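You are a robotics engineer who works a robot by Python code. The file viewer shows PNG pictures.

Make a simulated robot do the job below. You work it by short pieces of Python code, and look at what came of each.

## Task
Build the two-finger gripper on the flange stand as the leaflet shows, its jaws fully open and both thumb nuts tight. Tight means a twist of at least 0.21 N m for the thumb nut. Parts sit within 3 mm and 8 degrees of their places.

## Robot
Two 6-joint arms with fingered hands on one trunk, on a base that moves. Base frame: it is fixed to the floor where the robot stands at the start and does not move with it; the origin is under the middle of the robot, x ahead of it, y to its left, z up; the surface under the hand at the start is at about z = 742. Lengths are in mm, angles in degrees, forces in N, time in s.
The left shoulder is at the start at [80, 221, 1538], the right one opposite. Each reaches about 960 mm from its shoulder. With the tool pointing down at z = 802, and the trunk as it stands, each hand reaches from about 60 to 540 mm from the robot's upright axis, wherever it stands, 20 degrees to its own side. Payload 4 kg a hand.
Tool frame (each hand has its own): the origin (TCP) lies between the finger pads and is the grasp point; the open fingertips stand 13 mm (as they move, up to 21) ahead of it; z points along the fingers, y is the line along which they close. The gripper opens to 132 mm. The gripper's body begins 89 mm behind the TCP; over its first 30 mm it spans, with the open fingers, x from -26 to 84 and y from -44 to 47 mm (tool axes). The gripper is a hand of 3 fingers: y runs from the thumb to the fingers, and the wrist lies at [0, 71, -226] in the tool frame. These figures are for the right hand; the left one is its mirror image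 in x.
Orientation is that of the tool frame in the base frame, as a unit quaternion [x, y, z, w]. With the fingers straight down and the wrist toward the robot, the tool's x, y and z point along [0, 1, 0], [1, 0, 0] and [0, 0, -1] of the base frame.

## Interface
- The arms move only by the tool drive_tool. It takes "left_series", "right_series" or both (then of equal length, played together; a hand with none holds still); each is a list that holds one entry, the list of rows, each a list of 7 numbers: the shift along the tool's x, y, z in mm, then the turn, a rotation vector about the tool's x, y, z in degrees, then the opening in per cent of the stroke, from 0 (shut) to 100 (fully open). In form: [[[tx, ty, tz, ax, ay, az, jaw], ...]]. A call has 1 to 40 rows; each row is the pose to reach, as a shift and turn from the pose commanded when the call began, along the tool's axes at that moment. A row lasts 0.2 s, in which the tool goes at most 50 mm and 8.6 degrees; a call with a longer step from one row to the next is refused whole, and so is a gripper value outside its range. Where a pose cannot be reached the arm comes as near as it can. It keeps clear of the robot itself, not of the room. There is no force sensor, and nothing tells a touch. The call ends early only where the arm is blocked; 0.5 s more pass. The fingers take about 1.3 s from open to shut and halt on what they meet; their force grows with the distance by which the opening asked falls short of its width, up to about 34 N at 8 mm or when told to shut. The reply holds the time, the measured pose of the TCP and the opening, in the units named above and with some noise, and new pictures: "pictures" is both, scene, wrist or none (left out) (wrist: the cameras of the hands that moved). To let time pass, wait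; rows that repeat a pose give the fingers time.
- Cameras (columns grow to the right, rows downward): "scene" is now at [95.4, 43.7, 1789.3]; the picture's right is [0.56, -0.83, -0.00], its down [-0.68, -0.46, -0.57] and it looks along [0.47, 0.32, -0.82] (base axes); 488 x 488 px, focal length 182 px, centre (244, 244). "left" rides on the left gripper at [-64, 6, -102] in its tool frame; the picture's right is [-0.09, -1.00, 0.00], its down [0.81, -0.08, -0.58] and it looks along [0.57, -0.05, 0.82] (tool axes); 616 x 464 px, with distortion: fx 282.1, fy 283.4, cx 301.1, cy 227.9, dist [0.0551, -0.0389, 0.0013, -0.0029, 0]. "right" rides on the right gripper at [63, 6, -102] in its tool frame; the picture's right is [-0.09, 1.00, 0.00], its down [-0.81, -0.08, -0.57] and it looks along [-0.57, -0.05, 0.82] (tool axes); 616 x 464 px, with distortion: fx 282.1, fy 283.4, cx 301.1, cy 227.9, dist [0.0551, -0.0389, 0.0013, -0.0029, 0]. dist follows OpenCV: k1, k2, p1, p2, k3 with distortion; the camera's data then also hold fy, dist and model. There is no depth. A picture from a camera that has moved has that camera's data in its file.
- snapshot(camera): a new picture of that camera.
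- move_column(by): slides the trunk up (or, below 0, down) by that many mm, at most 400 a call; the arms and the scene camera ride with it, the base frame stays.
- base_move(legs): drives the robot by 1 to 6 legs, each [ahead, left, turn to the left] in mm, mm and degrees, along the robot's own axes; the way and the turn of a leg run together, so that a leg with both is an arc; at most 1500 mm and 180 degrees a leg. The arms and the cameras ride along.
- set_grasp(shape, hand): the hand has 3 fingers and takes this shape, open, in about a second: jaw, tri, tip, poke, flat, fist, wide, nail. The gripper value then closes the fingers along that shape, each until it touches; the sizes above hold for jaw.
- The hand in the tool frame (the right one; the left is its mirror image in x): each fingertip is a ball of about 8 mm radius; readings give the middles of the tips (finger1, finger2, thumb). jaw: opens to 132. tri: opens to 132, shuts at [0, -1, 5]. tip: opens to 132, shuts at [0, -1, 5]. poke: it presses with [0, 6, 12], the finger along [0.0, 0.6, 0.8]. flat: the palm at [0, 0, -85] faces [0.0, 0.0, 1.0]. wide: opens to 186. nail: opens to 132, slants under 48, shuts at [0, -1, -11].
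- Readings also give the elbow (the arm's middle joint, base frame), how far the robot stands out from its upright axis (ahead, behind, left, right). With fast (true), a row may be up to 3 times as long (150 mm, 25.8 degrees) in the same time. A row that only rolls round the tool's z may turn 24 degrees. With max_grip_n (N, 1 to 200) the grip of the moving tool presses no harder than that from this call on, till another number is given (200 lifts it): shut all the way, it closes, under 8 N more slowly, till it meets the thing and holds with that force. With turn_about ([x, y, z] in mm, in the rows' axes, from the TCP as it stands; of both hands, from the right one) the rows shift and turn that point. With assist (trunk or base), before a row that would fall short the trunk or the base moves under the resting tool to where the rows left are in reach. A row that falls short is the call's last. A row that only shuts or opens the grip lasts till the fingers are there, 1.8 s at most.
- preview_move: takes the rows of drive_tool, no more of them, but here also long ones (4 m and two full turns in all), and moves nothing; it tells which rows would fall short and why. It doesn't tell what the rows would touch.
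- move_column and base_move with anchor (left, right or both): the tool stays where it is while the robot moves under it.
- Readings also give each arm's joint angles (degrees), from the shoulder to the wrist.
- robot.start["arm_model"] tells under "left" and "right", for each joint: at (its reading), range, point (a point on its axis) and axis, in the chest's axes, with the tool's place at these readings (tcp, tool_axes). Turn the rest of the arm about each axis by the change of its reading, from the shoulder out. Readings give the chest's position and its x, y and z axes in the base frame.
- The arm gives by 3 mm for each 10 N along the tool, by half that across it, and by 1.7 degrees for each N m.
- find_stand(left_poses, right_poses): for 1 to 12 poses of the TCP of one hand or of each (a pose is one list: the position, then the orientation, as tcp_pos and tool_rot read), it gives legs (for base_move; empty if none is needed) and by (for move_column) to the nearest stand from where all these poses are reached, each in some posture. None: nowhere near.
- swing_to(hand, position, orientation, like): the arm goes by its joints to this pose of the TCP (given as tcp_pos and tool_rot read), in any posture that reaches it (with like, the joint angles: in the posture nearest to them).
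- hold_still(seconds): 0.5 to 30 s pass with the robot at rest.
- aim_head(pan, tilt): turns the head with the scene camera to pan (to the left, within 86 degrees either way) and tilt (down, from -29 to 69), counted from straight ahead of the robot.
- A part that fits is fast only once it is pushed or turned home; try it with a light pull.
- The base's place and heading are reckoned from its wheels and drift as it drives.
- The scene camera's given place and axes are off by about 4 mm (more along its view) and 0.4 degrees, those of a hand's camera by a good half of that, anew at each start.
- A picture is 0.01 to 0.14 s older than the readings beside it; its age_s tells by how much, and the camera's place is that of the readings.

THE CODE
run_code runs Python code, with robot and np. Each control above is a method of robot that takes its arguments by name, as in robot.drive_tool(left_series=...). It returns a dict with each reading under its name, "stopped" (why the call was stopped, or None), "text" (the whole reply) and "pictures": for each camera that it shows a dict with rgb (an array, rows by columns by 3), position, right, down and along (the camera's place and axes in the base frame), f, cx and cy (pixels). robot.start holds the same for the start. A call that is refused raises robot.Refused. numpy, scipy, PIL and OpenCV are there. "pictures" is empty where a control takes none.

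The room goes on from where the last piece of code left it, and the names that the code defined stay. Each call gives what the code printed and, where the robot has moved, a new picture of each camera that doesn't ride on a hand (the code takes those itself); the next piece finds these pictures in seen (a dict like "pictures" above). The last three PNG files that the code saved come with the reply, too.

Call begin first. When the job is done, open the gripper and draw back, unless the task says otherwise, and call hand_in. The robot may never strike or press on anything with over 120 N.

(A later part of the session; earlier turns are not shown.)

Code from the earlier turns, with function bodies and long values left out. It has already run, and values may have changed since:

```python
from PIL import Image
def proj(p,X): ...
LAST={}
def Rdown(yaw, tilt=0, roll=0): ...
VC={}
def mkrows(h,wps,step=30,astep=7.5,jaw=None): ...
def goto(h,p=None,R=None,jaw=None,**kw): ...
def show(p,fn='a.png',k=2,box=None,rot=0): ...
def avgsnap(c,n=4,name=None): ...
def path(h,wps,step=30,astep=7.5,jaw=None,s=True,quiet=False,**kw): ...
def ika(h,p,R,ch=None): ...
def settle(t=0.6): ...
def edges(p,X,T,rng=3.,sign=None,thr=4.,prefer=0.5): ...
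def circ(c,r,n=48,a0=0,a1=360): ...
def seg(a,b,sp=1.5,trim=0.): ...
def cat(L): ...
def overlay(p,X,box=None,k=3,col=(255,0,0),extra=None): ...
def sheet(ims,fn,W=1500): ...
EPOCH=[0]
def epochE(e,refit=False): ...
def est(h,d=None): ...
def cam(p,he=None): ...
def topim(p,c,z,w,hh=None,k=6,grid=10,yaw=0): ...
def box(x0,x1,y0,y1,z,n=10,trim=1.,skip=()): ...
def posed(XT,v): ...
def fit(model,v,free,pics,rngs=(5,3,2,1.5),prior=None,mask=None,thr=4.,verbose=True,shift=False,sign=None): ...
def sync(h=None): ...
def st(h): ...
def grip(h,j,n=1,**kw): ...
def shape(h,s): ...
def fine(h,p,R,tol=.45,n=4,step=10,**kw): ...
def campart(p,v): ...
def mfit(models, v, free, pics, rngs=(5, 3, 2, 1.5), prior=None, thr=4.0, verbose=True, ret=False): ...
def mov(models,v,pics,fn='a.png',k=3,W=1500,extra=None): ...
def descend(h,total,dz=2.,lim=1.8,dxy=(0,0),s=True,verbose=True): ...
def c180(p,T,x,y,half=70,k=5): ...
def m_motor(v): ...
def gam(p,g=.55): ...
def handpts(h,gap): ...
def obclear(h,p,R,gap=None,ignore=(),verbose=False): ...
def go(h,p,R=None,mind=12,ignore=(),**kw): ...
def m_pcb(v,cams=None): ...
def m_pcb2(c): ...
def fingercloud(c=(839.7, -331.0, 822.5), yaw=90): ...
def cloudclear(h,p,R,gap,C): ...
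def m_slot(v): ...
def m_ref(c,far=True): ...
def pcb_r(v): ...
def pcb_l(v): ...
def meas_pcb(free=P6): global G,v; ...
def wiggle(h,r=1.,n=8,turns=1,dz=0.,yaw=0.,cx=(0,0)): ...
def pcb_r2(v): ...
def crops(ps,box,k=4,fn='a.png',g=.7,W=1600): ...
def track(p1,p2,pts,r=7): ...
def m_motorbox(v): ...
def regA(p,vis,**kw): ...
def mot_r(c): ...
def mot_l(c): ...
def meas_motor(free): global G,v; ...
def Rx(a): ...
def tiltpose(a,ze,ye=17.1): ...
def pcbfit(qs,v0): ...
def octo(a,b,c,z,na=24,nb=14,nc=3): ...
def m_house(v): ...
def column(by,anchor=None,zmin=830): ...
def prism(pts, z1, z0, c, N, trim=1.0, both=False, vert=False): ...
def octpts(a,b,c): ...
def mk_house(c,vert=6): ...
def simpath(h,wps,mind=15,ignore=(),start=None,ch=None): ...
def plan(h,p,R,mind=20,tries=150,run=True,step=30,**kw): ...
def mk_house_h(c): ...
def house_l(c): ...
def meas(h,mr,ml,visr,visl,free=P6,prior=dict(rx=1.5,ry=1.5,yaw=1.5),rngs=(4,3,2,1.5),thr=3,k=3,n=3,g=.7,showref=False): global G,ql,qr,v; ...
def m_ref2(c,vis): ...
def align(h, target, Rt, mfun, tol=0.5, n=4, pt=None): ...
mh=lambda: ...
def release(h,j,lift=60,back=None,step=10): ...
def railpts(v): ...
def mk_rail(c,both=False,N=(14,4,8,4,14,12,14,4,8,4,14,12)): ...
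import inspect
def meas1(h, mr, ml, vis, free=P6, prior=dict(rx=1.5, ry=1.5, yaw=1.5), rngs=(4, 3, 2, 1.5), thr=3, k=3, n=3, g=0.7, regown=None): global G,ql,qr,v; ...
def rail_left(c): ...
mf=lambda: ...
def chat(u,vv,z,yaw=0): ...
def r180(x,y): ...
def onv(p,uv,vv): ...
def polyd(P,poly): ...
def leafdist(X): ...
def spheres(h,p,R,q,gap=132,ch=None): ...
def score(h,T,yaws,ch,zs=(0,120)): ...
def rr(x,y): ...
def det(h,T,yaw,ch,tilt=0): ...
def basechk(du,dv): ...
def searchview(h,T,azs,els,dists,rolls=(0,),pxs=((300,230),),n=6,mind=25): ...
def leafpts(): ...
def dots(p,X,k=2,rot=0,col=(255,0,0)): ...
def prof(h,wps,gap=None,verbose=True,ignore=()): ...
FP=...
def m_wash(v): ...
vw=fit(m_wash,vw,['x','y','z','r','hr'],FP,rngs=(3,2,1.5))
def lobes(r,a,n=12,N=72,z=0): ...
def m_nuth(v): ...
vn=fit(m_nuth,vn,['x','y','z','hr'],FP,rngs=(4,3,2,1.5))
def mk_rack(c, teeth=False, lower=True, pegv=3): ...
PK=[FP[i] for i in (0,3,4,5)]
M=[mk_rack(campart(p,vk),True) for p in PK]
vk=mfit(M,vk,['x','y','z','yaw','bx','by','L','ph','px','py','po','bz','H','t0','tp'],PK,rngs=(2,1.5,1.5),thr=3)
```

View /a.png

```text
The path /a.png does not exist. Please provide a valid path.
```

```python
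print(Image.open('a.png').size)
vk=mfit(M,vk,['x','y','yaw','bw','t0','tw','tt','bz'],PK,rngs=(2,1.5),thr=3)
mov(M,vk,PK,k=4,W=1500)
print(Image.open('a.png').size)
```

```text
(1384, 2886)
{'x': 1069.49, 'y': 307.22, 'yaw': 8.46, 'bw': 7.55, 't0': 13.83, 'tw': 2.25, 'tt': 0.68, 'bz': -1.5} [(114, 0.26, 0.89), (121, 0.4, 0.59), (113, 0.32, 0.85), (119, 0.24, 0.88)]
(1460, 1348)
at 844 s; pictures: a.png
```

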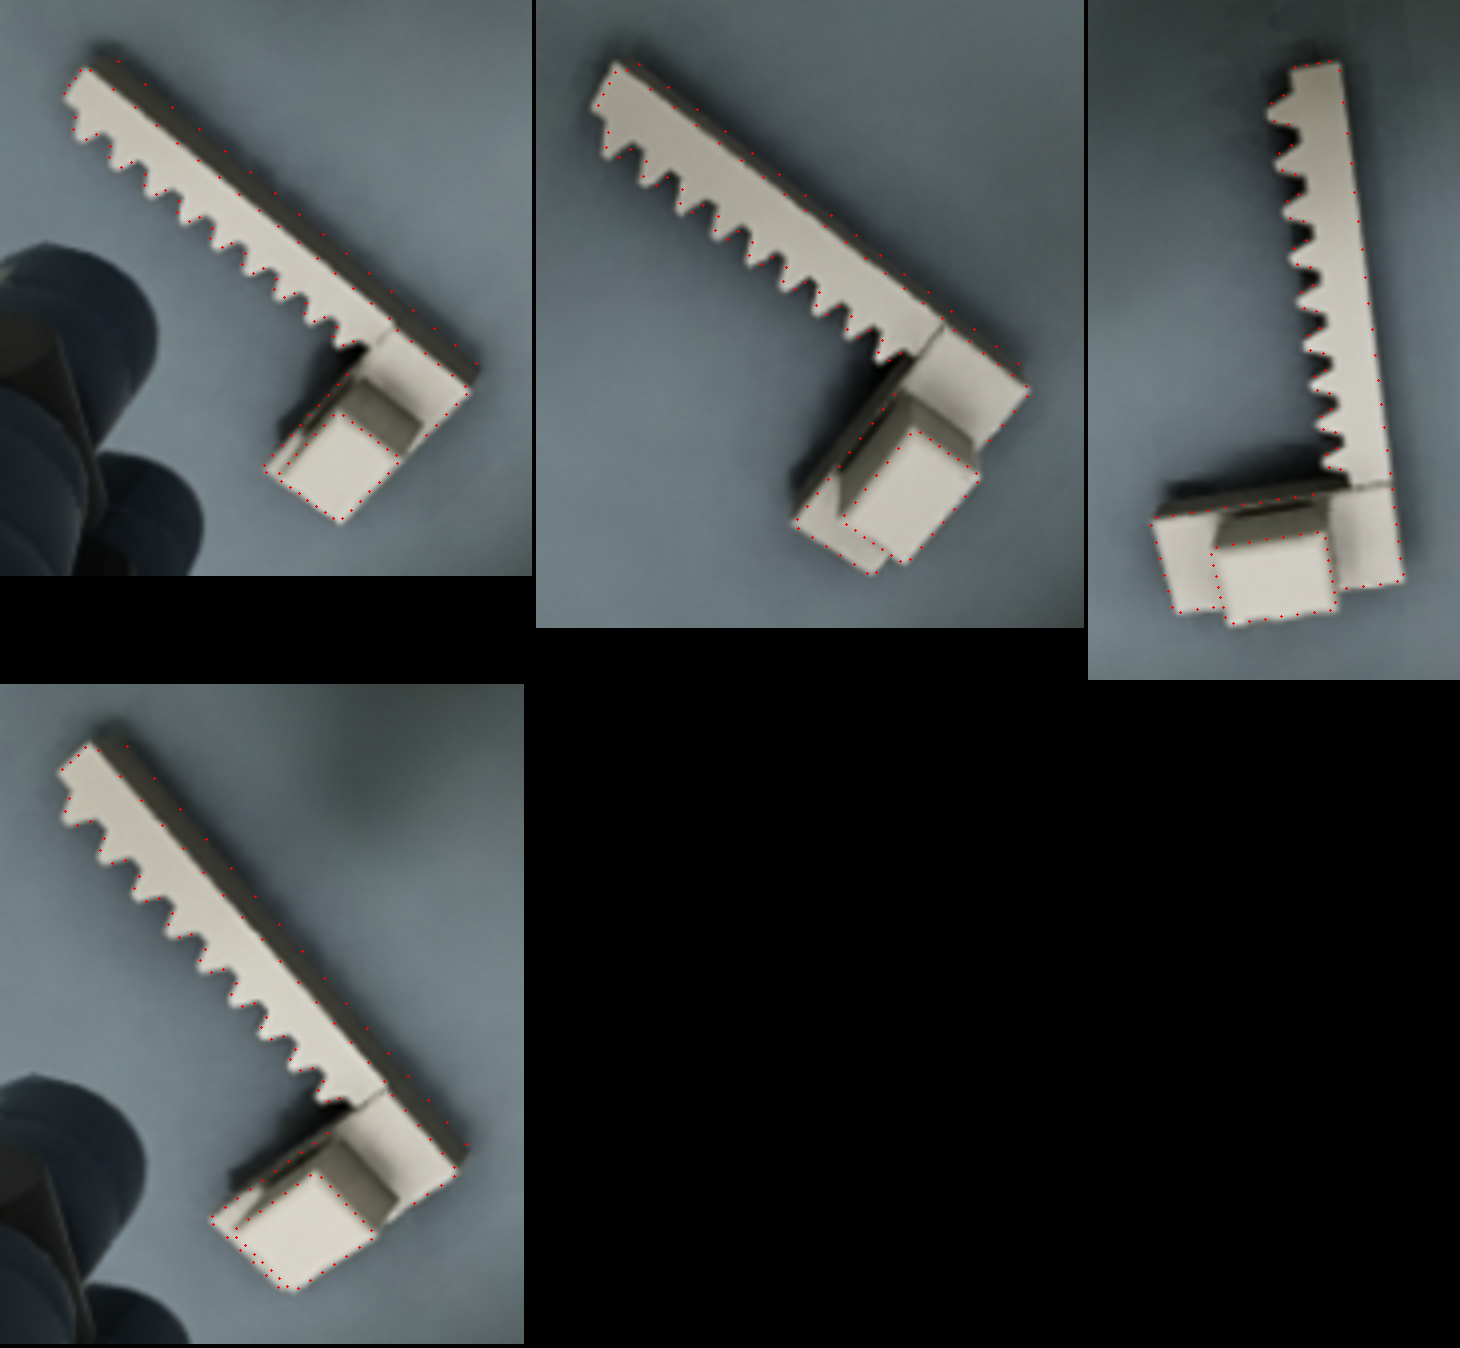

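```python
vk2=dict(vk)
go('left',[vw['x'],vw['y'],815],Rdown(45))
shape('left','nail'); print(grip('left',(17.5+11)/1.32,max_grip_n=5)); settle(.5); print(LAST['left_fingertips'],LAST['left_finger_gap'])
R=Rdown(45); P=np.array([vw['x'],vw['y'],750.])+R@[0,.5,0]
s_=prof('left',[(P+[0,0,-8],R)],ignore=('table',))
if s_>20:
    goto('left',P+[0,0,15],R,step=12,quiet=True); fine('left',P,R)
    b=cam(avgsnap('left',3)); a=cam(avgsnap('right',2))
    crops([b],(180,130,440,330),k=5,fn='b.png',g=.7); show(a,'a.png',rot=180)
```

```text
left p [1055.46  241.43  815.11] err [ 0.34 -0.41  0.11] [-0.05 -0.09 -0.27] gap 130.9 q [  -6   15    0   60   31 -101   50]
(28.6, array([[-10.9,  21.6, -11.5],
       [ 12.2,  22.8, -10.1],
       [  0.3, -22.5, -13.1]]))
[[-11.4, 22.2, -9.9], [11.5, 22.2, -9.9], [-0.3, -22.9, -11.9]] 27.9
margin 17.0 leaflet 29 obst 251 j6 82 q [ -5.  28.   0.  24.  30. -82.  38.]
left at [1056.33  241.58  750.31] err [ 0.85 -0.61  0.31] [ 0.03  0.02 -0.22] tries 4
at 855 s; pictures: scene, b.png, a.png
```

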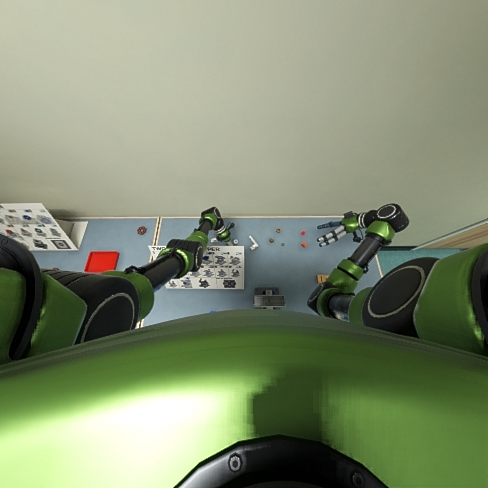

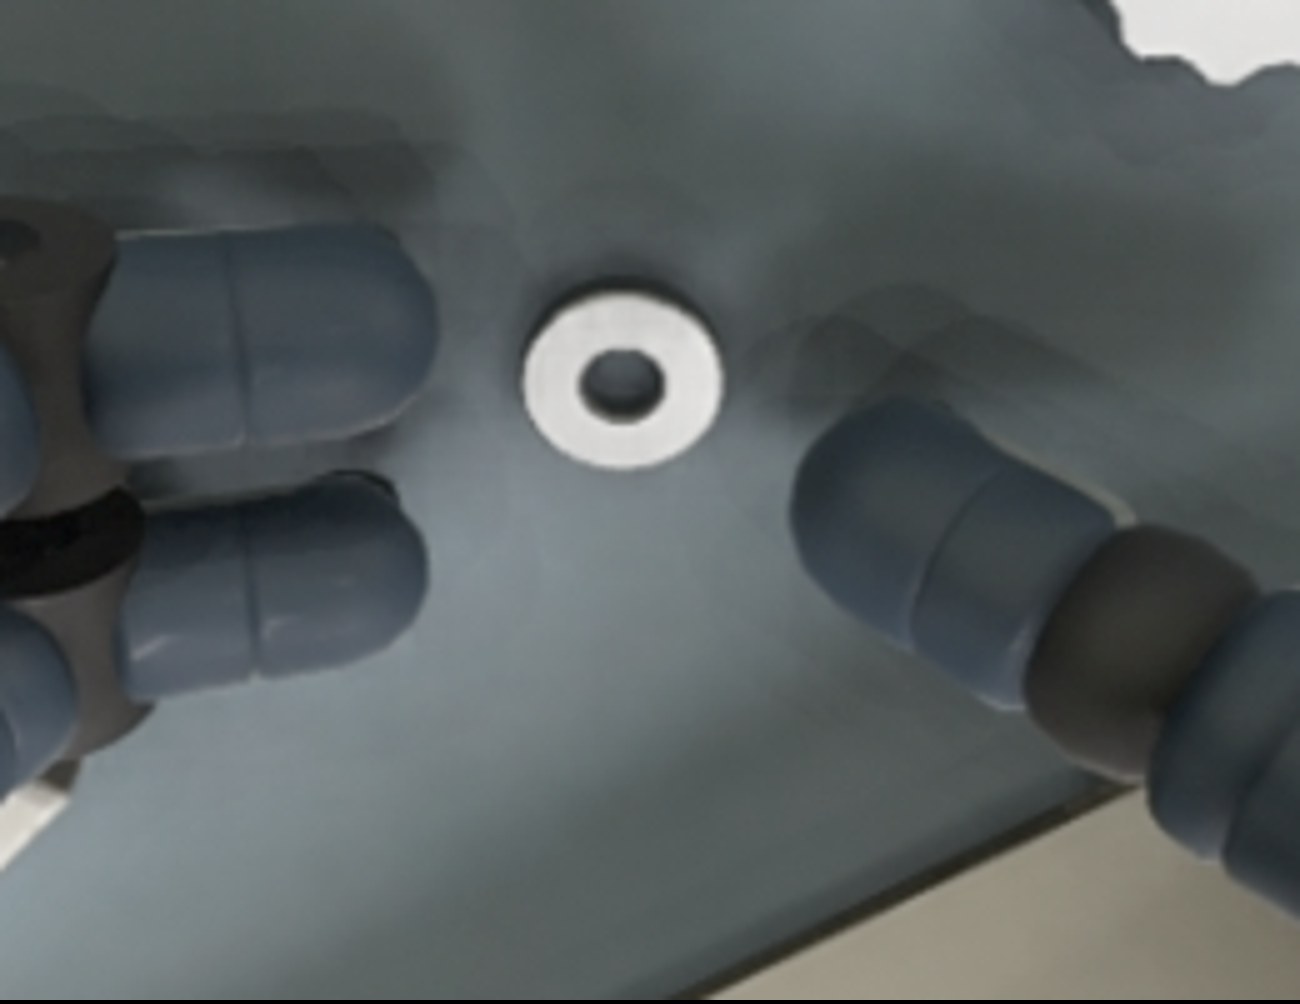

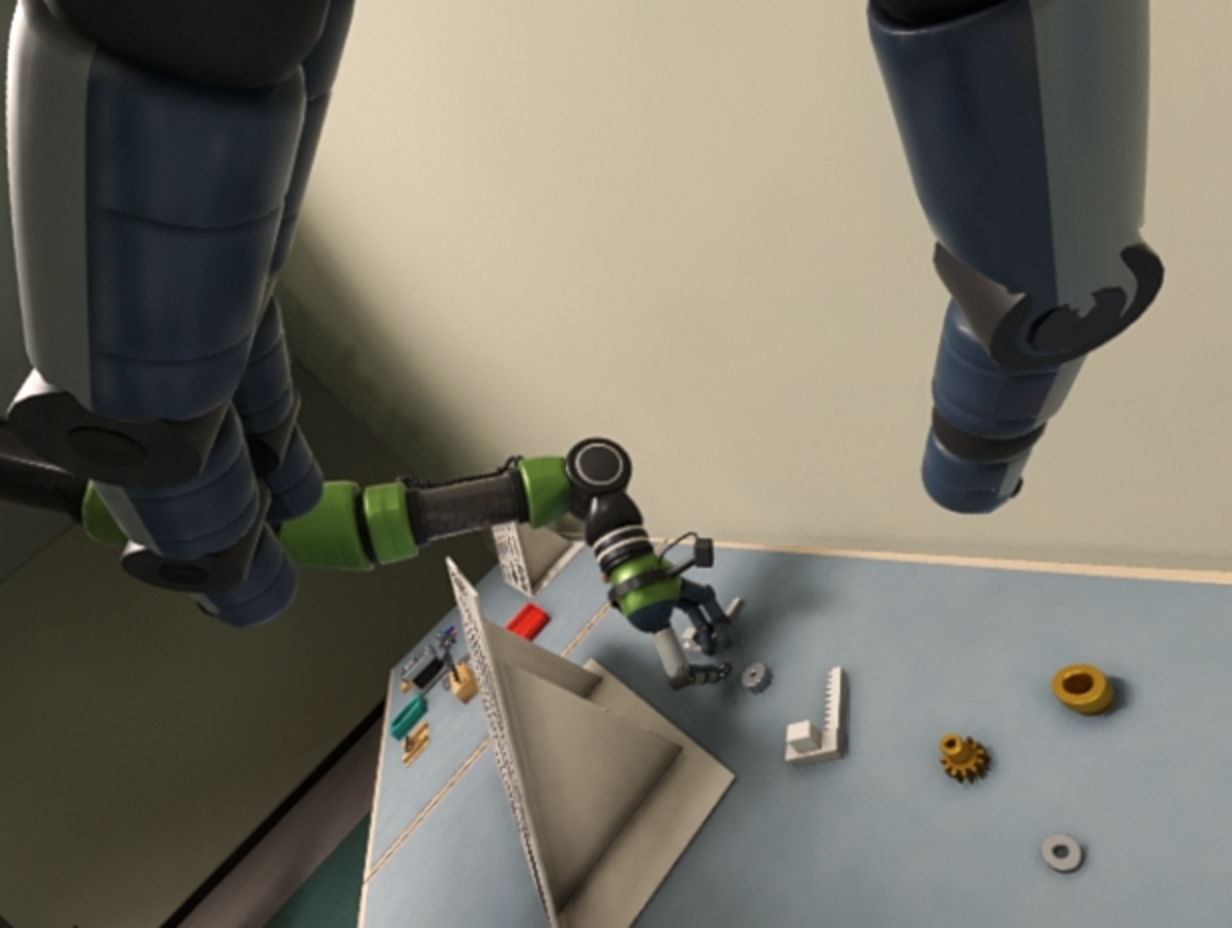

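```python
VC['left']=(P.copy(),R)
ok=descend('left',12,1.5,1.3,s=False,dxy=(-.3,.2))
print(ok,LAST['left_fingertips'])
b0=cam(avgsnap('left',2)); crops([b0],(180,130,440,330),k=4,fn='b.png',g=.7)
```

```text
down 1.5 z 748.01 err [ 1.23 -0.62 -0.49] [ 0.09  0.03 -0.19] 27.5
down 3.0 z 746.24 err [ 0.54 -0.47 -0.76] [ 0.11  0.04 -0.22] 27.5
down 4.5 z 745.44 err [ 0.79  0.16 -0.06] [ 0.07  0.04 -0.22] 27.5
down 6.0 z 744.03 err [-0.01  1.    0.03] [ 0.07 -0.02 -0.15] 27.5
down 7.5 z 742.02 err [-0.58  0.14 -0.48] [ 0.07  0.09 -0.17] 28.1
down 9.0 z 740.17 err [ 0.1   0.42 -0.83] [ 0.16  0.06 -0.15] 28.3
down 10.5 z 740.3 err [ 1.38 -0.01  0.8 ] [-0.06  0.1  -0.19] 29.0
down 12.0 z 740.05 err [0.33 0.3  2.05] [-0.17  0.37 -0.17] 28.5
False [[-11.4, 22.2, -9.9], [12.1, 22.9, -11.2], [-0.3, -22.9, -11.9]]
at 865 s; pictures: scene, b.png
```

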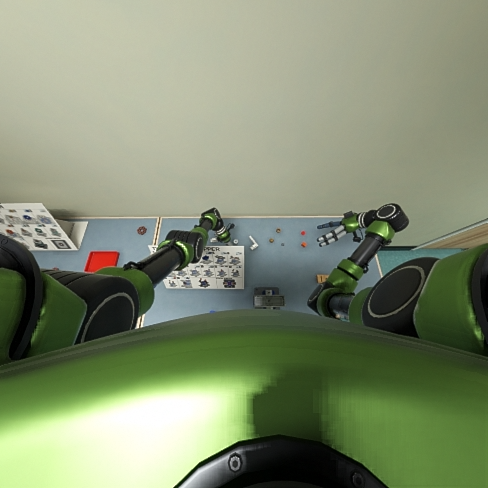

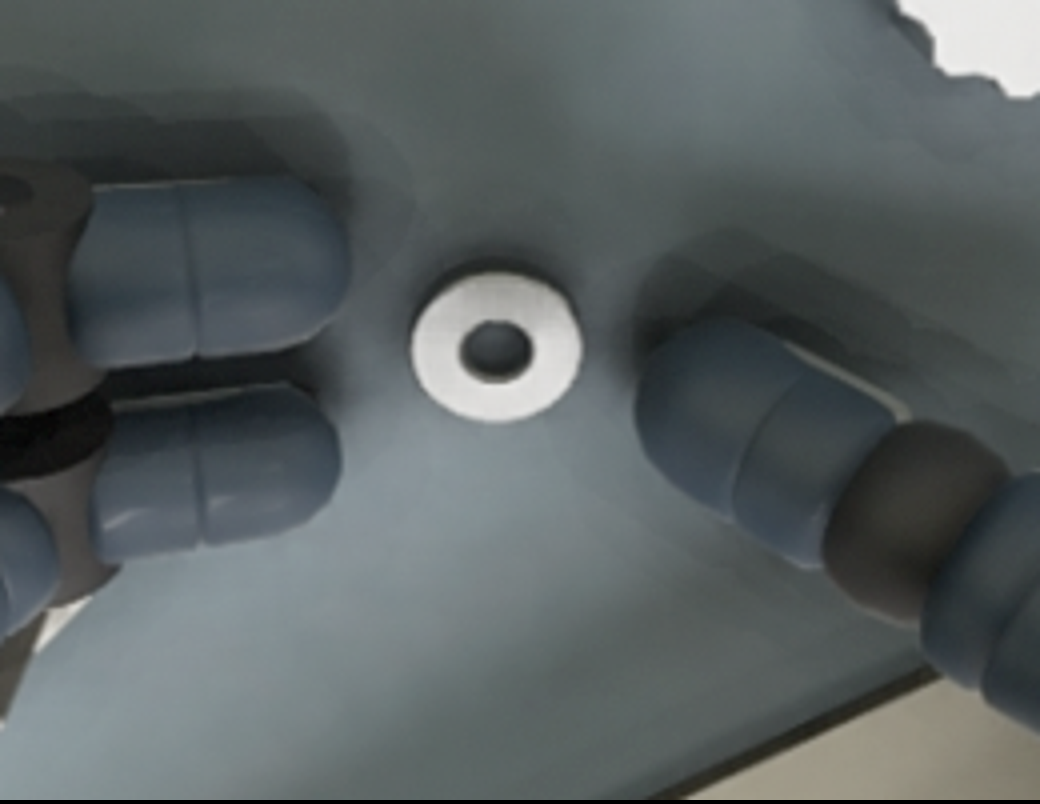

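```python
p_,R_=VC['left']; goto('left',p_+[0,0,1.0],R_,s=False); 
print(grip('left',0,max_grip_n=5)); settle(1.0); print(LAST['left_finger_gap'],LAST['left_fingertips']); st('left')
b1=cam(avgsnap('left',2)); crops([b1],(180,130,440,330),k=4,fn='b.png',g=.7)
```

```text
left p [1055.13  242.04  740.1 ] err [-0.04 -0.36  1.1 ] [-0.19  0.41 -0.28] gap 28.1 q [ -6  28   0  24  30 -82  38]
(8.0, array([[-11.6,   7.5, -11.6],
       [ 12.2,   8.1, -11.2],
       [  0.6, -16. , -13. ]]))
7.8 [[-12.1, 8.8, -11.2], [12.2, 8.1, -11.2], [-0.3, -14.8, -13.3]]
left p [1055.2   241.86  739.47] err [ 0.03 -0.53  0.47] [ 0.02  0.21 -0.21] gap 7.8 q [ -6  28   0  24  30 -82  38]
at 869 s; pictures: scene, b.png
```

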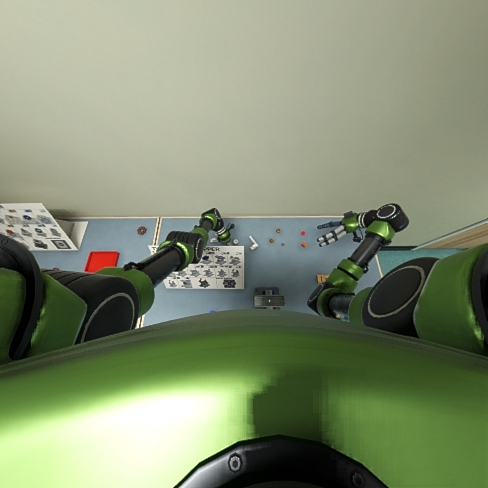

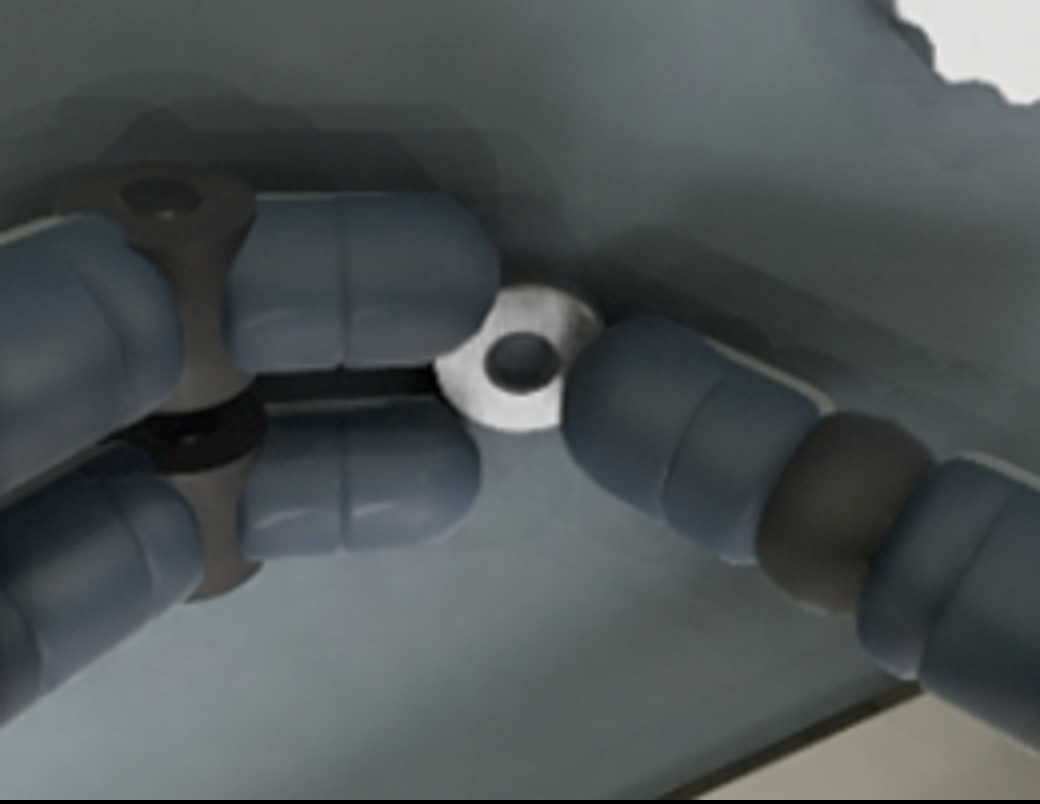

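```python
p_,R_=VC['left']; goto('left',p_+[0,0,14],R_,s=False,step=7); settle(.6); print(LAST['left_finger_gap'],LAST['left_fingertips'])
b2=cam(avgsnap('left',3)); a2=cam(avgsnap('right',3))
ims=crops([b2],(220,160,400,290),k=6,fn=None,g=.7); uv=proj(a2,est('left')[0]).astype(int); ims+=crops([a2],(uv[0]-35,uv[1]-30,uv[0]+35,uv[1]+30),k=8,fn=None)
sheet(ims,'b.png',1700)
```

```text
left p [1055.19  243.24  753.46] err [0.02 0.85 0.46] [ 0.08  0.09 -0.09] gap 6.2 q [ -6  23   0  36  30 -88  42]
6.2 [[-11.7, 7.5, -11.0], [12.2, 8.1, -11.2], [0.0, -14.5, -11.9]]
at 870 s; pictures: scene, b.png
```

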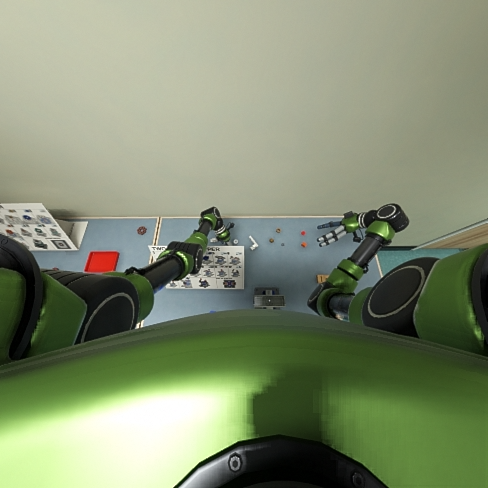

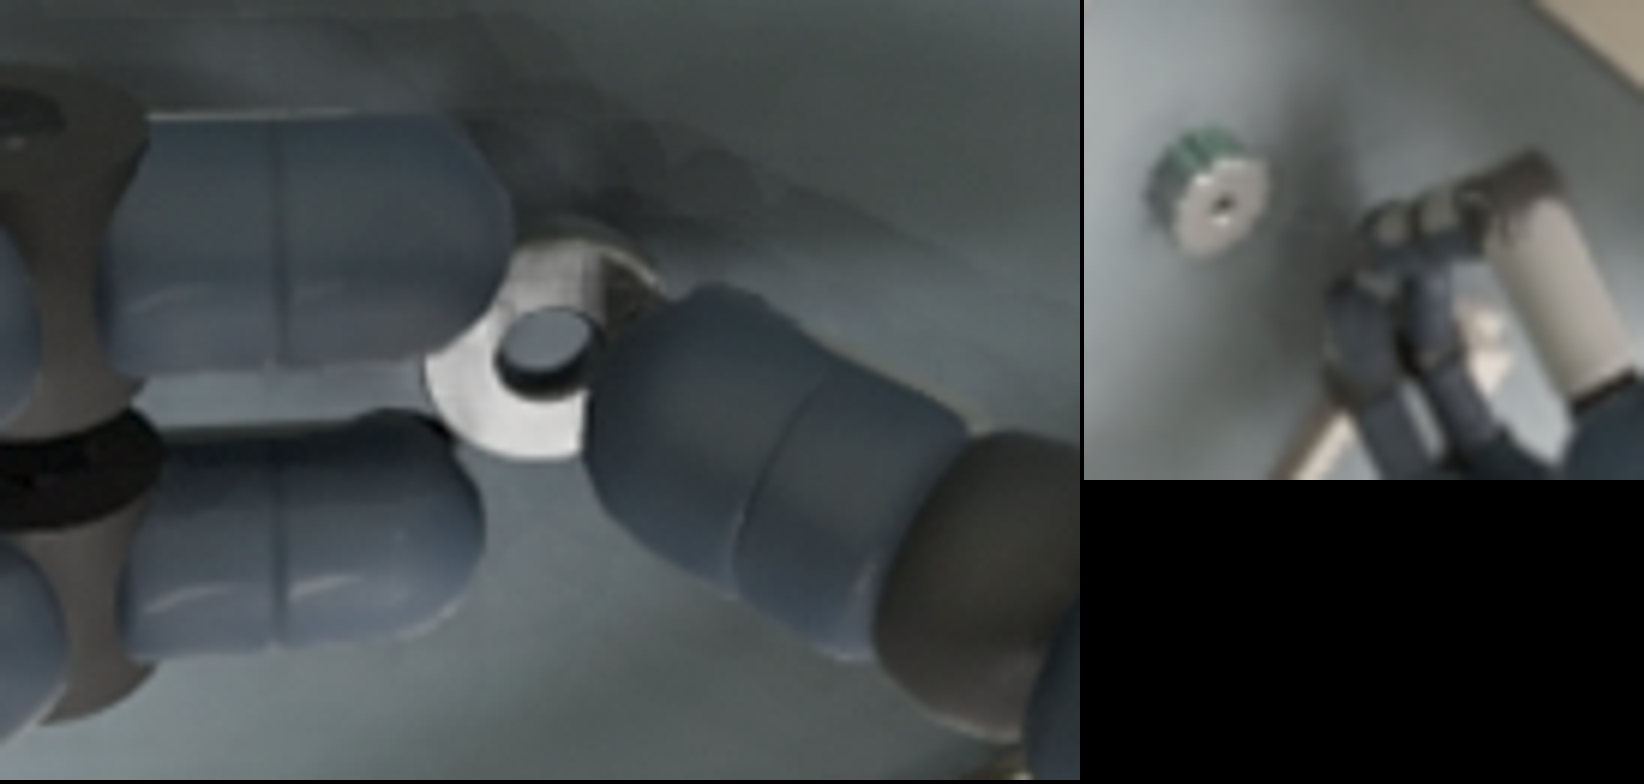

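```python
settle(2); b3=cam(avgsnap('left',2)); print(LAST['left_finger_gap'])
box_=(250,180,350,260); d=np.abs(b3['rgb'].astype(float)-b2['rgb'])[190:240,285:330].mean(); print('diff',d)
w=[([1055,243,790],Rdown(45)),([1045,120,795],Rdown(55)),([1010,20,795],Rdown(70)),([875,15,790],Rdown(85)),([872,15,752],Rdown(85))]
s_=prof('left',w,ignore=('table',))
if s_>20 and d<8:
    path('left',w[:1],step=8,quiet=True); path('left',w[1:4],step=12,astep=3); settle(.5); b4=cam(avgsnap('left',2))
    crops([b2,b3,b4],(220,160,400,290),k=3,fn='b.png',g=.7,W=1700); print(LAST['left_finger_gap'])
```

```text
6.2
diff 3.533037037037037
margin 19.2 leaflet -25 obst 60 j6 46 q [-48.   0.   0.  67.  41. -46. 109.]
at 872 s; pictures: scene
```

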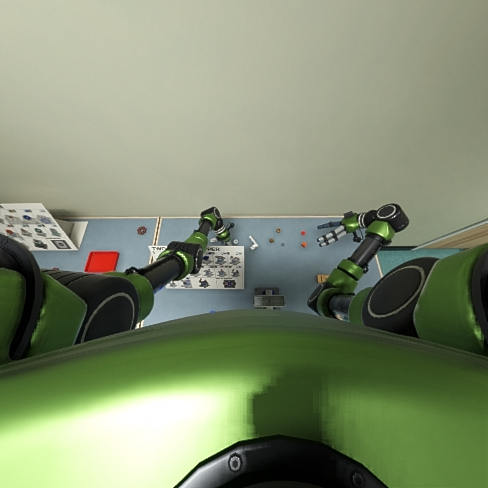

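```python
for vv,yw,zz in ((-40,75,830),(-60,75,830),(-40,100,850),(-60,100,850),(-90,90,850),(-40,60,850)):
    w=[([1055,243,790],Rdown(45)),([1050,120,810],Rdown(55)),([1000,vv,zz],Rdown(70)),([850,vv,800],Rdown(yw)),([850,vv,742],Rdown(yw))]
    print(vv,yw,zz,end=' '); prof('left',w,ignore=('table',))
```

```text
-40 75 830 margin 19.2 leaflet 29 obst 40 j6 45 q [-55.   8.   0.  56.  45. -45. 102.]
-60 75 830 margin 19.2 leaflet 29 obst 40 j6 43 q [-56.  11.   0.  52.  45. -43. 103.]
-40 100 850 margin 19.2 leaflet 29 obst 30 j6 30 q [-58.   5.   0.  60.  29. -30. 138.]
-60 100 850 margin 19.2 leaflet 29 obst 30 j6 28 q [-60.   8.   0.  56.  28. -28. 140.]
-90 90 850 margin 19.2 leaflet 29 obst 36 j6 31 q [-61.  14.   0.  48.  38. -31. 123.]
-40 60 850 margin 19.2 leaflet 29 obst 35 j6 55 q [-53.  11.   0.  52.  47. -55.  88.]
at 872 s; pictures: none, as the robot has not moved
```

```python
w=[([1055,243,790],Rdown(45)),([1050,120,810],Rdown(55)),([1000,-50,830],Rdown(70)),([860,-50,800],Rdown(75)),([860,-50,752],Rdown(75))]
s_=prof('left',w,ignore=('table',))
if s_>20:
    path('left',w[:1],step=8,quiet=True); path('left',w[1:4],step=12,astep=3); path('left',w[4:],step=8); settle(.5); b4=cam(avgsnap('left',2))
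    crops([b2,b3,b4],(220,160,400,290),k=3,fn='b.png',g=.7,W=1700); print(LAST['left_finger_gap'])
```

```text
margin 19.2 leaflet 29 obst 50 j6 46 q [-54.   9.   0.  56.  44. -46. 104.]
left p [860.18 -50.04 799.28] err [ 0.18 -0.04 -0.72] [ 0.12 -0.17  0.03] gap 5.3 q [-55   5   0  70  38 -54 113]
left p [861.13 -50.36 752.62] err [ 1.13 -0.36  0.62] [-0.35  0.01  0.15] gap 5.4 q [-55   9   0  57  44 -46 104]
5.4
at 884 s; pictures: scene, b.png
```

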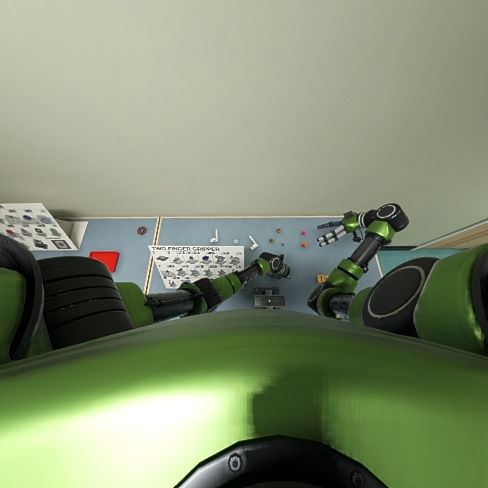

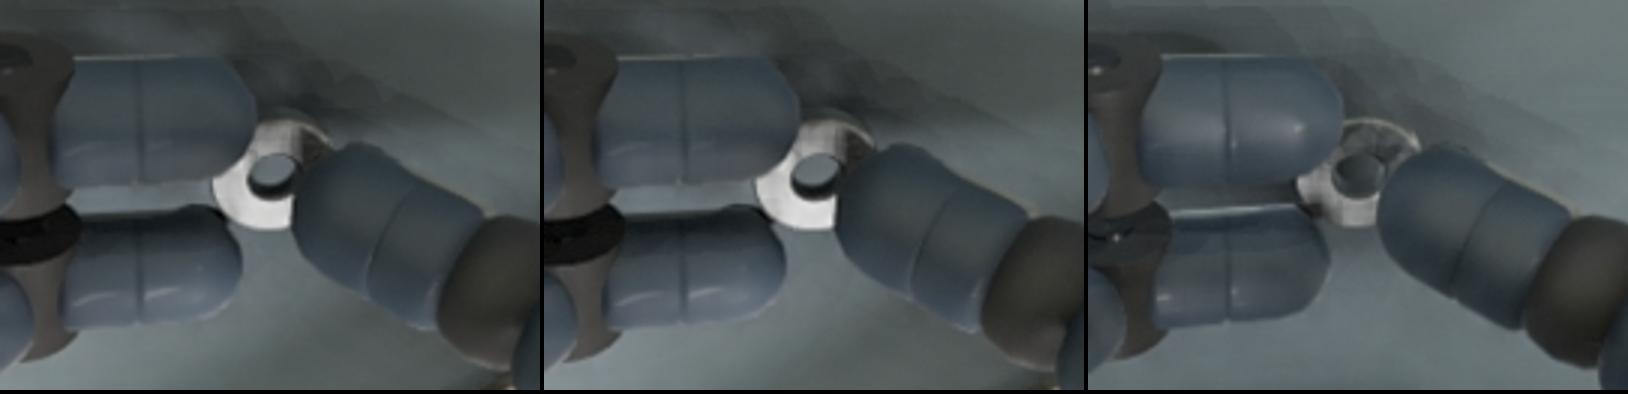

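```python
ok=descend('left',12,2,1.0); 
release('left',24,45); b=cam(avgsnap('left',2))
vw2=dict(vw,x=860,y=-53,z=744.2); vw2=fit(m_wash,vw2,['x','y'],[b],rngs=(8,5,3,2)); overlay(gam(b,.7),posed(m_wash(vw2),vw2)[0],k=5).save('b.png')
grip('left',(27+11)/1.32)
w=[([860,-50,810],Rdown(75)),([1000,-50,830],Rdown(70)),([1050,100,820],Rdown(55)),([vn['x'],vn['y'],800],Rdown(45)),([vn['x'],vn['y'],741],Rdown(45))]
s_=prof('left',w,ignore=('table',))
if s_>20:
    path('left',w[:4],step=20); R=Rdown(45); P=np.array([vn['x'],vn['y'],757.])+R@[0,1,0]; goto('left',P+[0,0,10],R,step=12,quiet=True); fine('left',P,R,n=2)
    b=cam(avgsnap('left',3)); crops([b],(180,130,440,330),k=4,fn='a.png',g=.7); print(LAST['left_fingertips'])
```

```text
down 2.0 z 749.98 err [-0.64 -0.08 -0.68] [ 0.08 -0.01 -0.1 ] 5.4
down 4.0 z 748.73 err [-0.75 -0.19  0.06] [-0.    0.   -0.02] 5.4
down 6.0 z 746.08 err [-0.71  0.16 -0.58] [ 0.08 -0.01 -0.02] 5.4
down 8.0 z 744.13 err [-1.34 -0.57 -0.53] [0.06 0.06 0.01] 5.4
down 10.0 z 742.17 err [-0.48 -0.49 -0.49] [ 0.03  0.   -0.06] 5.4
down 12.0 z 741.7 err [-0.63 -0.33  1.04] [ 0.    0.   -0.02] 5.5
left p [860.94 -50.17 785.95] err [-0.12  0.13 -0.45] [-0.05 -0.02 -0.02] gap 31.3 q [-55   6   0  67  40 -51 110]
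{'x': 859.57, 'y': -53.95} n 44 med 0.12 inl 1.0
out of reach at [1060.  181.  741.]
at 897 s; pictures: scene, b.png
```

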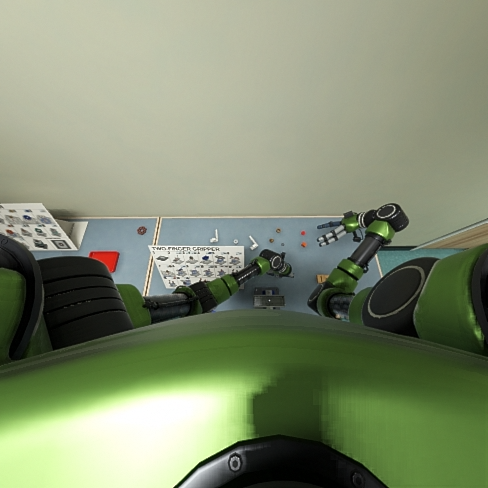

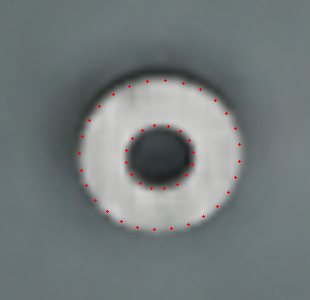

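```python
for yw in (50,55,60,65,70):
    w=[([860,-50,810],Rdown(75)),([1000,-50,830],Rdown(70)),([1050,100,820],Rdown(60)),([vn['x'],vn['y'],800],Rdown(yw)),([vn['x'],vn['y'],738],Rdown(yw))]
    print(yw,end=' '); prof('left',w,ignore=('table',))
```

```text
50 out of reach at [1060.  181.  738.]
55 out of reach at [1060.  181.  738.]
60 margin 18.1 leaflet 23 obst 65 j6 54 q [-12.  30.   0.  20.  41. -70.  51.]
65 margin 24.3 leaflet 17 obst 65 j6 54 q [-12.  26.   0.  26.  42. -70.  56.]
70 margin 28.6 leaflet 12 obst 65 j6 54 q [-12.  24.   0.  31.  43. -69.  60.]
at 897 s; pictures: none, as the robot has not moved
```

```python
go('left',[860,-50,815],Rdown(75)); column(-12); epochE(EPOCH[0],True)
yw=48
w=[([860,-50,810],Rdown(75)),([1000,-50,830],Rdown(70)),([1050,100,820],Rdown(55)),([vn['x'],vn['y'],800],Rdown(yw)),([vn['x'],vn['y'],738],Rdown(yw))]
s_=prof('left',w,ignore=('table',))
if s_>20:
    path('left',w[:4],step=20); settle(.5); b=cam(avgsnap('left',3)); vn=fit(m_nuth,vn,['x','y'],[b],rngs=(4,3,2))
    R=Rdown(yw); P=np.array([vn['x'],vn['y'],757.])+R@[0,1,0]; goto('left',P+[0,0,10],R,step=12,quiet=True); fine('left',P,R,n=2)
    b=cam(avgsnap('left',3)); crops([b],(180,130,440,330),k=4,fn='a.png',g=.7); print(LAST['left_fingertips'])
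```

```text
left p [859.77 -50.2  814.63] err [-0.23 -0.2  -0.37] [0.24 0.07 0.06] gap 37.1 q [-55   4   0  74  36 -56 115]
chest [ 570.98  117.04 1509.5 ] [-759.0, 81.0] epoch 10
left p [859.23 -49.96 803.85] err [0. 0. 0.] [-0.  0. -0.] gap 37.1 q [-55   4   0  74  36 -56 115]
right p [ 976.64 -191.85 1039.43] err [0. 0. 0.] [ 0. -0. -0.] gap 131.0 q [  39    3    0  106   35 -105 -158]
epoch 10 3 [ 569.56  120.29 1509.85]
out of reach at [1060.  181.  738.]
at 899 s; pictures: scene
```

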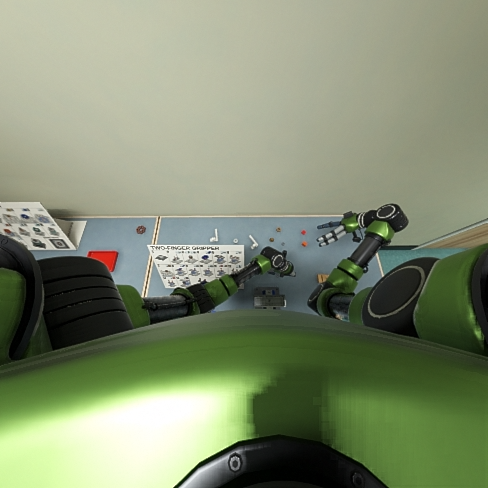

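```python
column(-14); epochE(EPOCH[0],True)
for yw in (42,46,50):
    w=[([860,-50,810],Rdown(75)),([1000,-50,830],Rdown(70)),([1050,100,820],Rdown(55)),([vn['x'],vn['y'],800],Rdown(yw)),([vn['x'],vn['y'],738],Rdown(yw))]
    s_=prof('left',w,ignore=('table',))
    if s_>22: break
if s_>22:
    path('left',w[:4],step=20); settle(.5); b=cam(avgsnap('left',3)); vn=fit(m_nuth,vn,['x','y'],[b],rngs=(4,3,2))
    R=Rdown(yw); P=np.array([vn['x'],vn['y'],757.])+R@[0,1,0]; goto('left',P+[0,0,10],R,step=12,quiet=True); fine('left',P,R,n=2)
    b=cam(avgsnap('left',3)); crops([b],(180,130,440,330),k=4,fn='a.png',g=.7); print(LAST['left_fingertips'])
```

```text
chest [ 571.45  117.92 1495.9 ] [-745.0, 95.0] epoch 11
left p [859.72 -50.15 789.68] err [0. 0. 0.] [ 0. -0.  0.] gap 37.1 q [-55   4   0  74  36 -56 115]
right p [ 976.62 -192.36 1025.78] err [0. 0. 0.] [ 0.  0. -0.] gap 131.0 q [  39    3    0  106   35 -105 -158]
epoch 11 3 [ 569.59  119.76 1496.17]
margin 16.7 leaflet 26 obst 66 j6 57 q [-13.  30.   0.  25.  32. -82.  43.]
left p [1061.45  179.21  800.66] err [ 0.96 -1.61  0.66] [-0.34 -0.21 -0.1 ] gap 37.1 q [-14  18   0  57  33 -99  54]
{'x': 1060.07, 'y': 180.54} n 20 med 0.05 inl 1.0
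left at [1061.08  180.39  757.82] err [ 0.27 -0.82  0.82] [-0.15 -0.35 -0.54] tries 2
[[-11.6, 27.3, -9.5], [11.3, 26.9, -10.6], [0.3, -27.8, -12.4]]
at 910 s; pictures: scene, a.png
```

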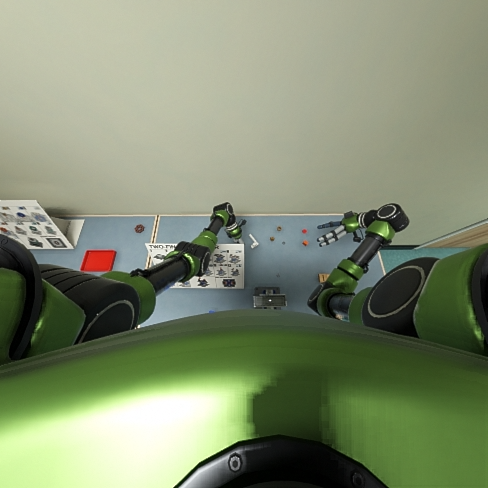

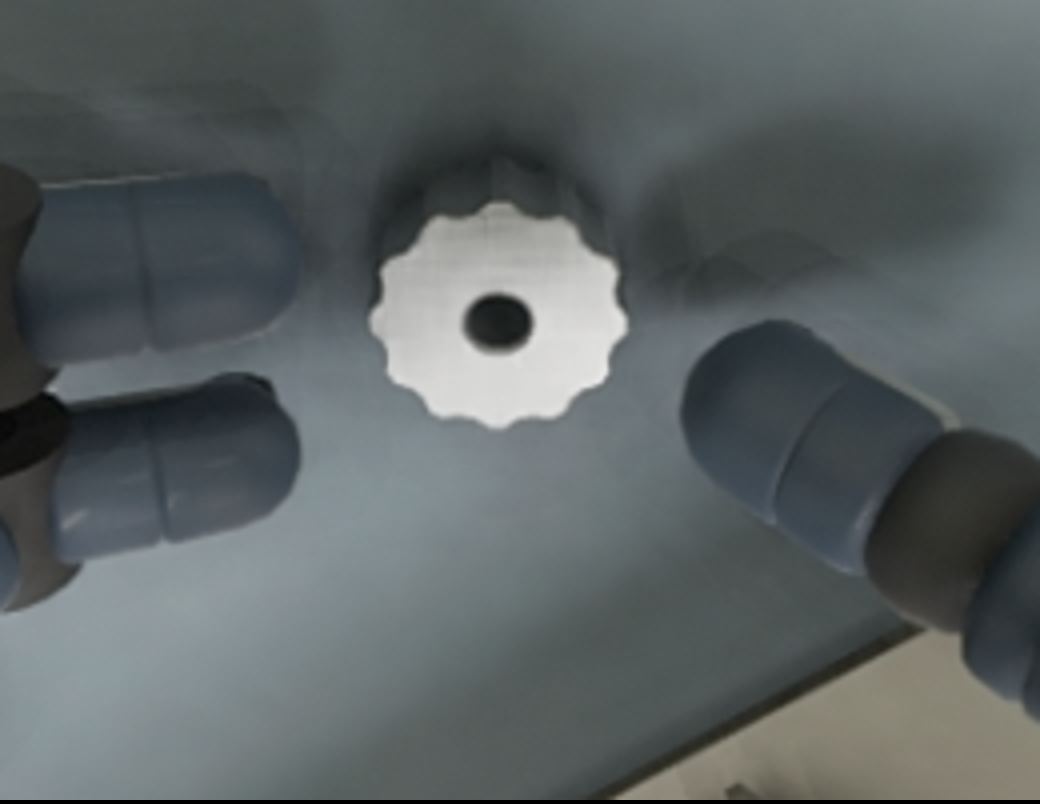

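```python
VC['left']=(P.copy(),R); goto('left',P-[0,0,11],R,s=False,step=5,quiet=True)
ok=descend('left',9,1.5,1.0,s=False)
print(grip('left',0,max_grip_n=6)); settle(.8); print(LAST['left_finger_gap'],LAST['left_fingertips']); st('left')
b1=cam(avgsnap('left',2))
p_,R_=VC['left']; goto('left',p_+[0,0,14],R_,s=False,step=7); settle(1.0); print(LAST['left_finger_gap'],LAST['left_fingertips'])
b2=cam(avgsnap('left',2)); crops([b1,b2],(200,140,420,300),k=4,fn='a.png',g=.7,W=1800)
```

```text
down 1.5 z 745.39 err [ 0.92 -0.64  0.89] [-0.06 -0.35 -0.51] 37.1
down 3.0 z 743.11 err [-0.05 -0.12  0.11] [-0.17 -0.21 -0.51] 37.9
down 4.5 z 743.48 err [ 0.53 -0.22  1.98] [-0.31 -0.14 -0.54] 36.9
(21.4, array([[-11.4,  14.4,  -9.4],
       [ 11.8,  15.8, -12.1],
       [  0.2, -22.9, -12.7]]))
21.3 [[-11.4, 14.4, -9.4], [11.8, 15.8, -12.1], [0.2, -22.9, -12.7]]
left p [1061.38  180.17  743.56] err [ 0.57 -1.03  2.06] [-0.27 -0.29 -0.52] gap 21.3 q [-13  26   0  34  32 -86  45]
left p [1061.82  182.01  755.48] err [ 1.01  0.81 -0.02] [-0.12 -0.43 -0.48] gap 20.9 q [-13  23   0  41  32 -89  47]
20.9 [[-11.4, 14.4, -9.4], [11.8, 15.8, -12.1], [0.1, -21.9, -11.9]]
at 919 s; pictures: scene, a.png
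```

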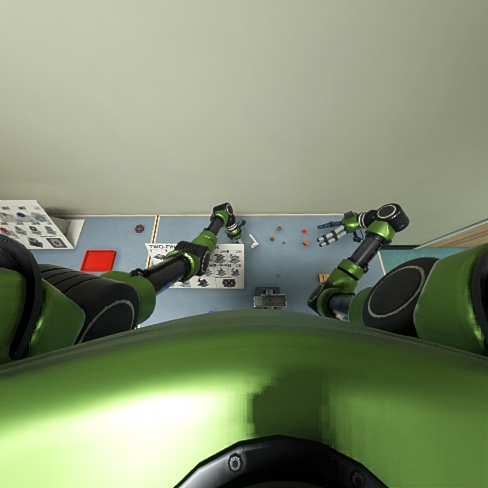

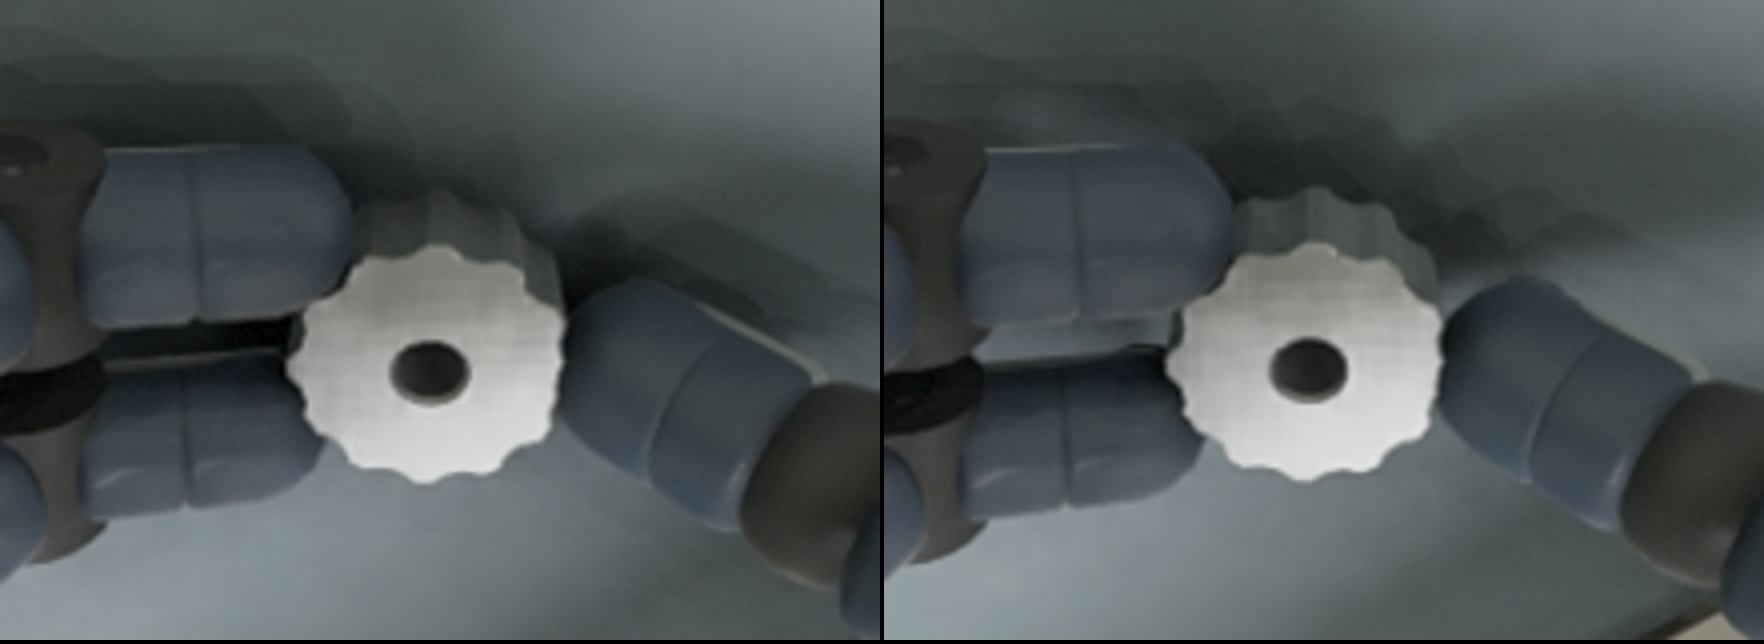

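```python
w=[([1061,181,800],Rdown(42)),([1050,100,820],Rdown(55)),([1000,-50,830],Rdown(70)),([855,-115,800],Rdown(75)),([855,-115,752],Rdown(75))]
s_=prof('left',w,ignore=('table',))
X,r=handpts('right',131); pr_,Rr_=est('right'); X=X@Rr_.T+pr_; print('right hand: min z',(X[:,2]-r).min(),'max v',(X[:,1]+r).max(),'min u',(X[:,0]-r).min())
def armdist(h,wps):
    o='left' if h=='right' else 'right'; Y,ry=spheres(o,*est(o),np.array(LAST[o+'_joint angles']),LAST[o+'_finger_gap']); sync(h); q=np.array(LAST[h+'_joint angles']); m=999
    for p,R,_ in mkrows(h,wps,15,5):
        q=min(ika(h,p,R),key=lambda x:np.abs(x[1]-q).max())[1]; X,r=spheres(h,p,R,q,LAST[h+'_finger_gap']); m=min(m,(np.linalg.norm(X[:,None]-Y[None],axis=2)-r[:,None]-ry[None]).min())
    return m
d_=armdist('left',w); print('arms',d_)
if s_>20 and d_>30:
    path('left',w[:1],step=8,quiet=True); path('left',w[1:4],step=14,astep=3); path('left',w[4:],step=8); settle(.5); print(LAST['left_finger_gap'])
    ok=descend('left',12,2,1.0); release('left',32,50); b=cam(avgsnap('left',2))
    vn2=dict(vn,x=854,y=-118); vn2=fit(m_nuth,vn2,['x','y'],[b],rngs=(8,5,3,2)); show(gam(b,.8),'b.png',1.5)
```

```text
margin 15.8 leaflet 24 obst 55 j6 45 q [-60.  16.   0.  51.  41. -45. 111.]
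right hand: min z 969.522324461573 max v -148.723164592273 min u 898.8427399816812
arms 62.672088572577536
left p [ 857.3  -115.52  797.76] err [ 2.3  -0.52 -2.24] [ 0.29  0.01 -0.08] gap 20.9 q [-60  13   0  64  35 -52 119]
left p [ 854.17 -115.99  754.46] err [-0.83 -0.99  2.46] [-0.11  0.09  0.41] gap 20.9 q [-60  16   0  51  40 -44 112]
20.9
down 2.0 z 752.22 err [ 0.95 -1.61  0.62] [-0.22 -0.08  0.1 ] 20.9
down 4.0 z 750.03 err [ 0.56 -1.14  0.43] [-0.13 -0.03  0.09] 20.9
down 6.0 z 747.89 err [-0.74 -0.24  0.29] [-0.08 -0.04  0.03] 20.9
down 8.0 z 746.36 err [-0.61 -0.26  0.76] [-0.11 -0.1  -0.05] 20.9
down 10.0 z 744.02 err [-0.36 -0.91  0.43] [-0.07 -0.04  0.01] 20.9
down 12.0 z 743.41 err [-0.1  -1.99  1.82] [-0.34 -0.13  0.  ] 21.9
left p [ 853.33 -114.74  792.9 ] err [-0.2   0.13 -0.21] [-0.07  0.01  0.06] gap 42.1 q [-60  13   0  63  36 -51 119]
{'x': 856.11, 'y': -118.69} n 9 med 0.24 inl 0.89
at 943 s; pictures: scene, b.png
```

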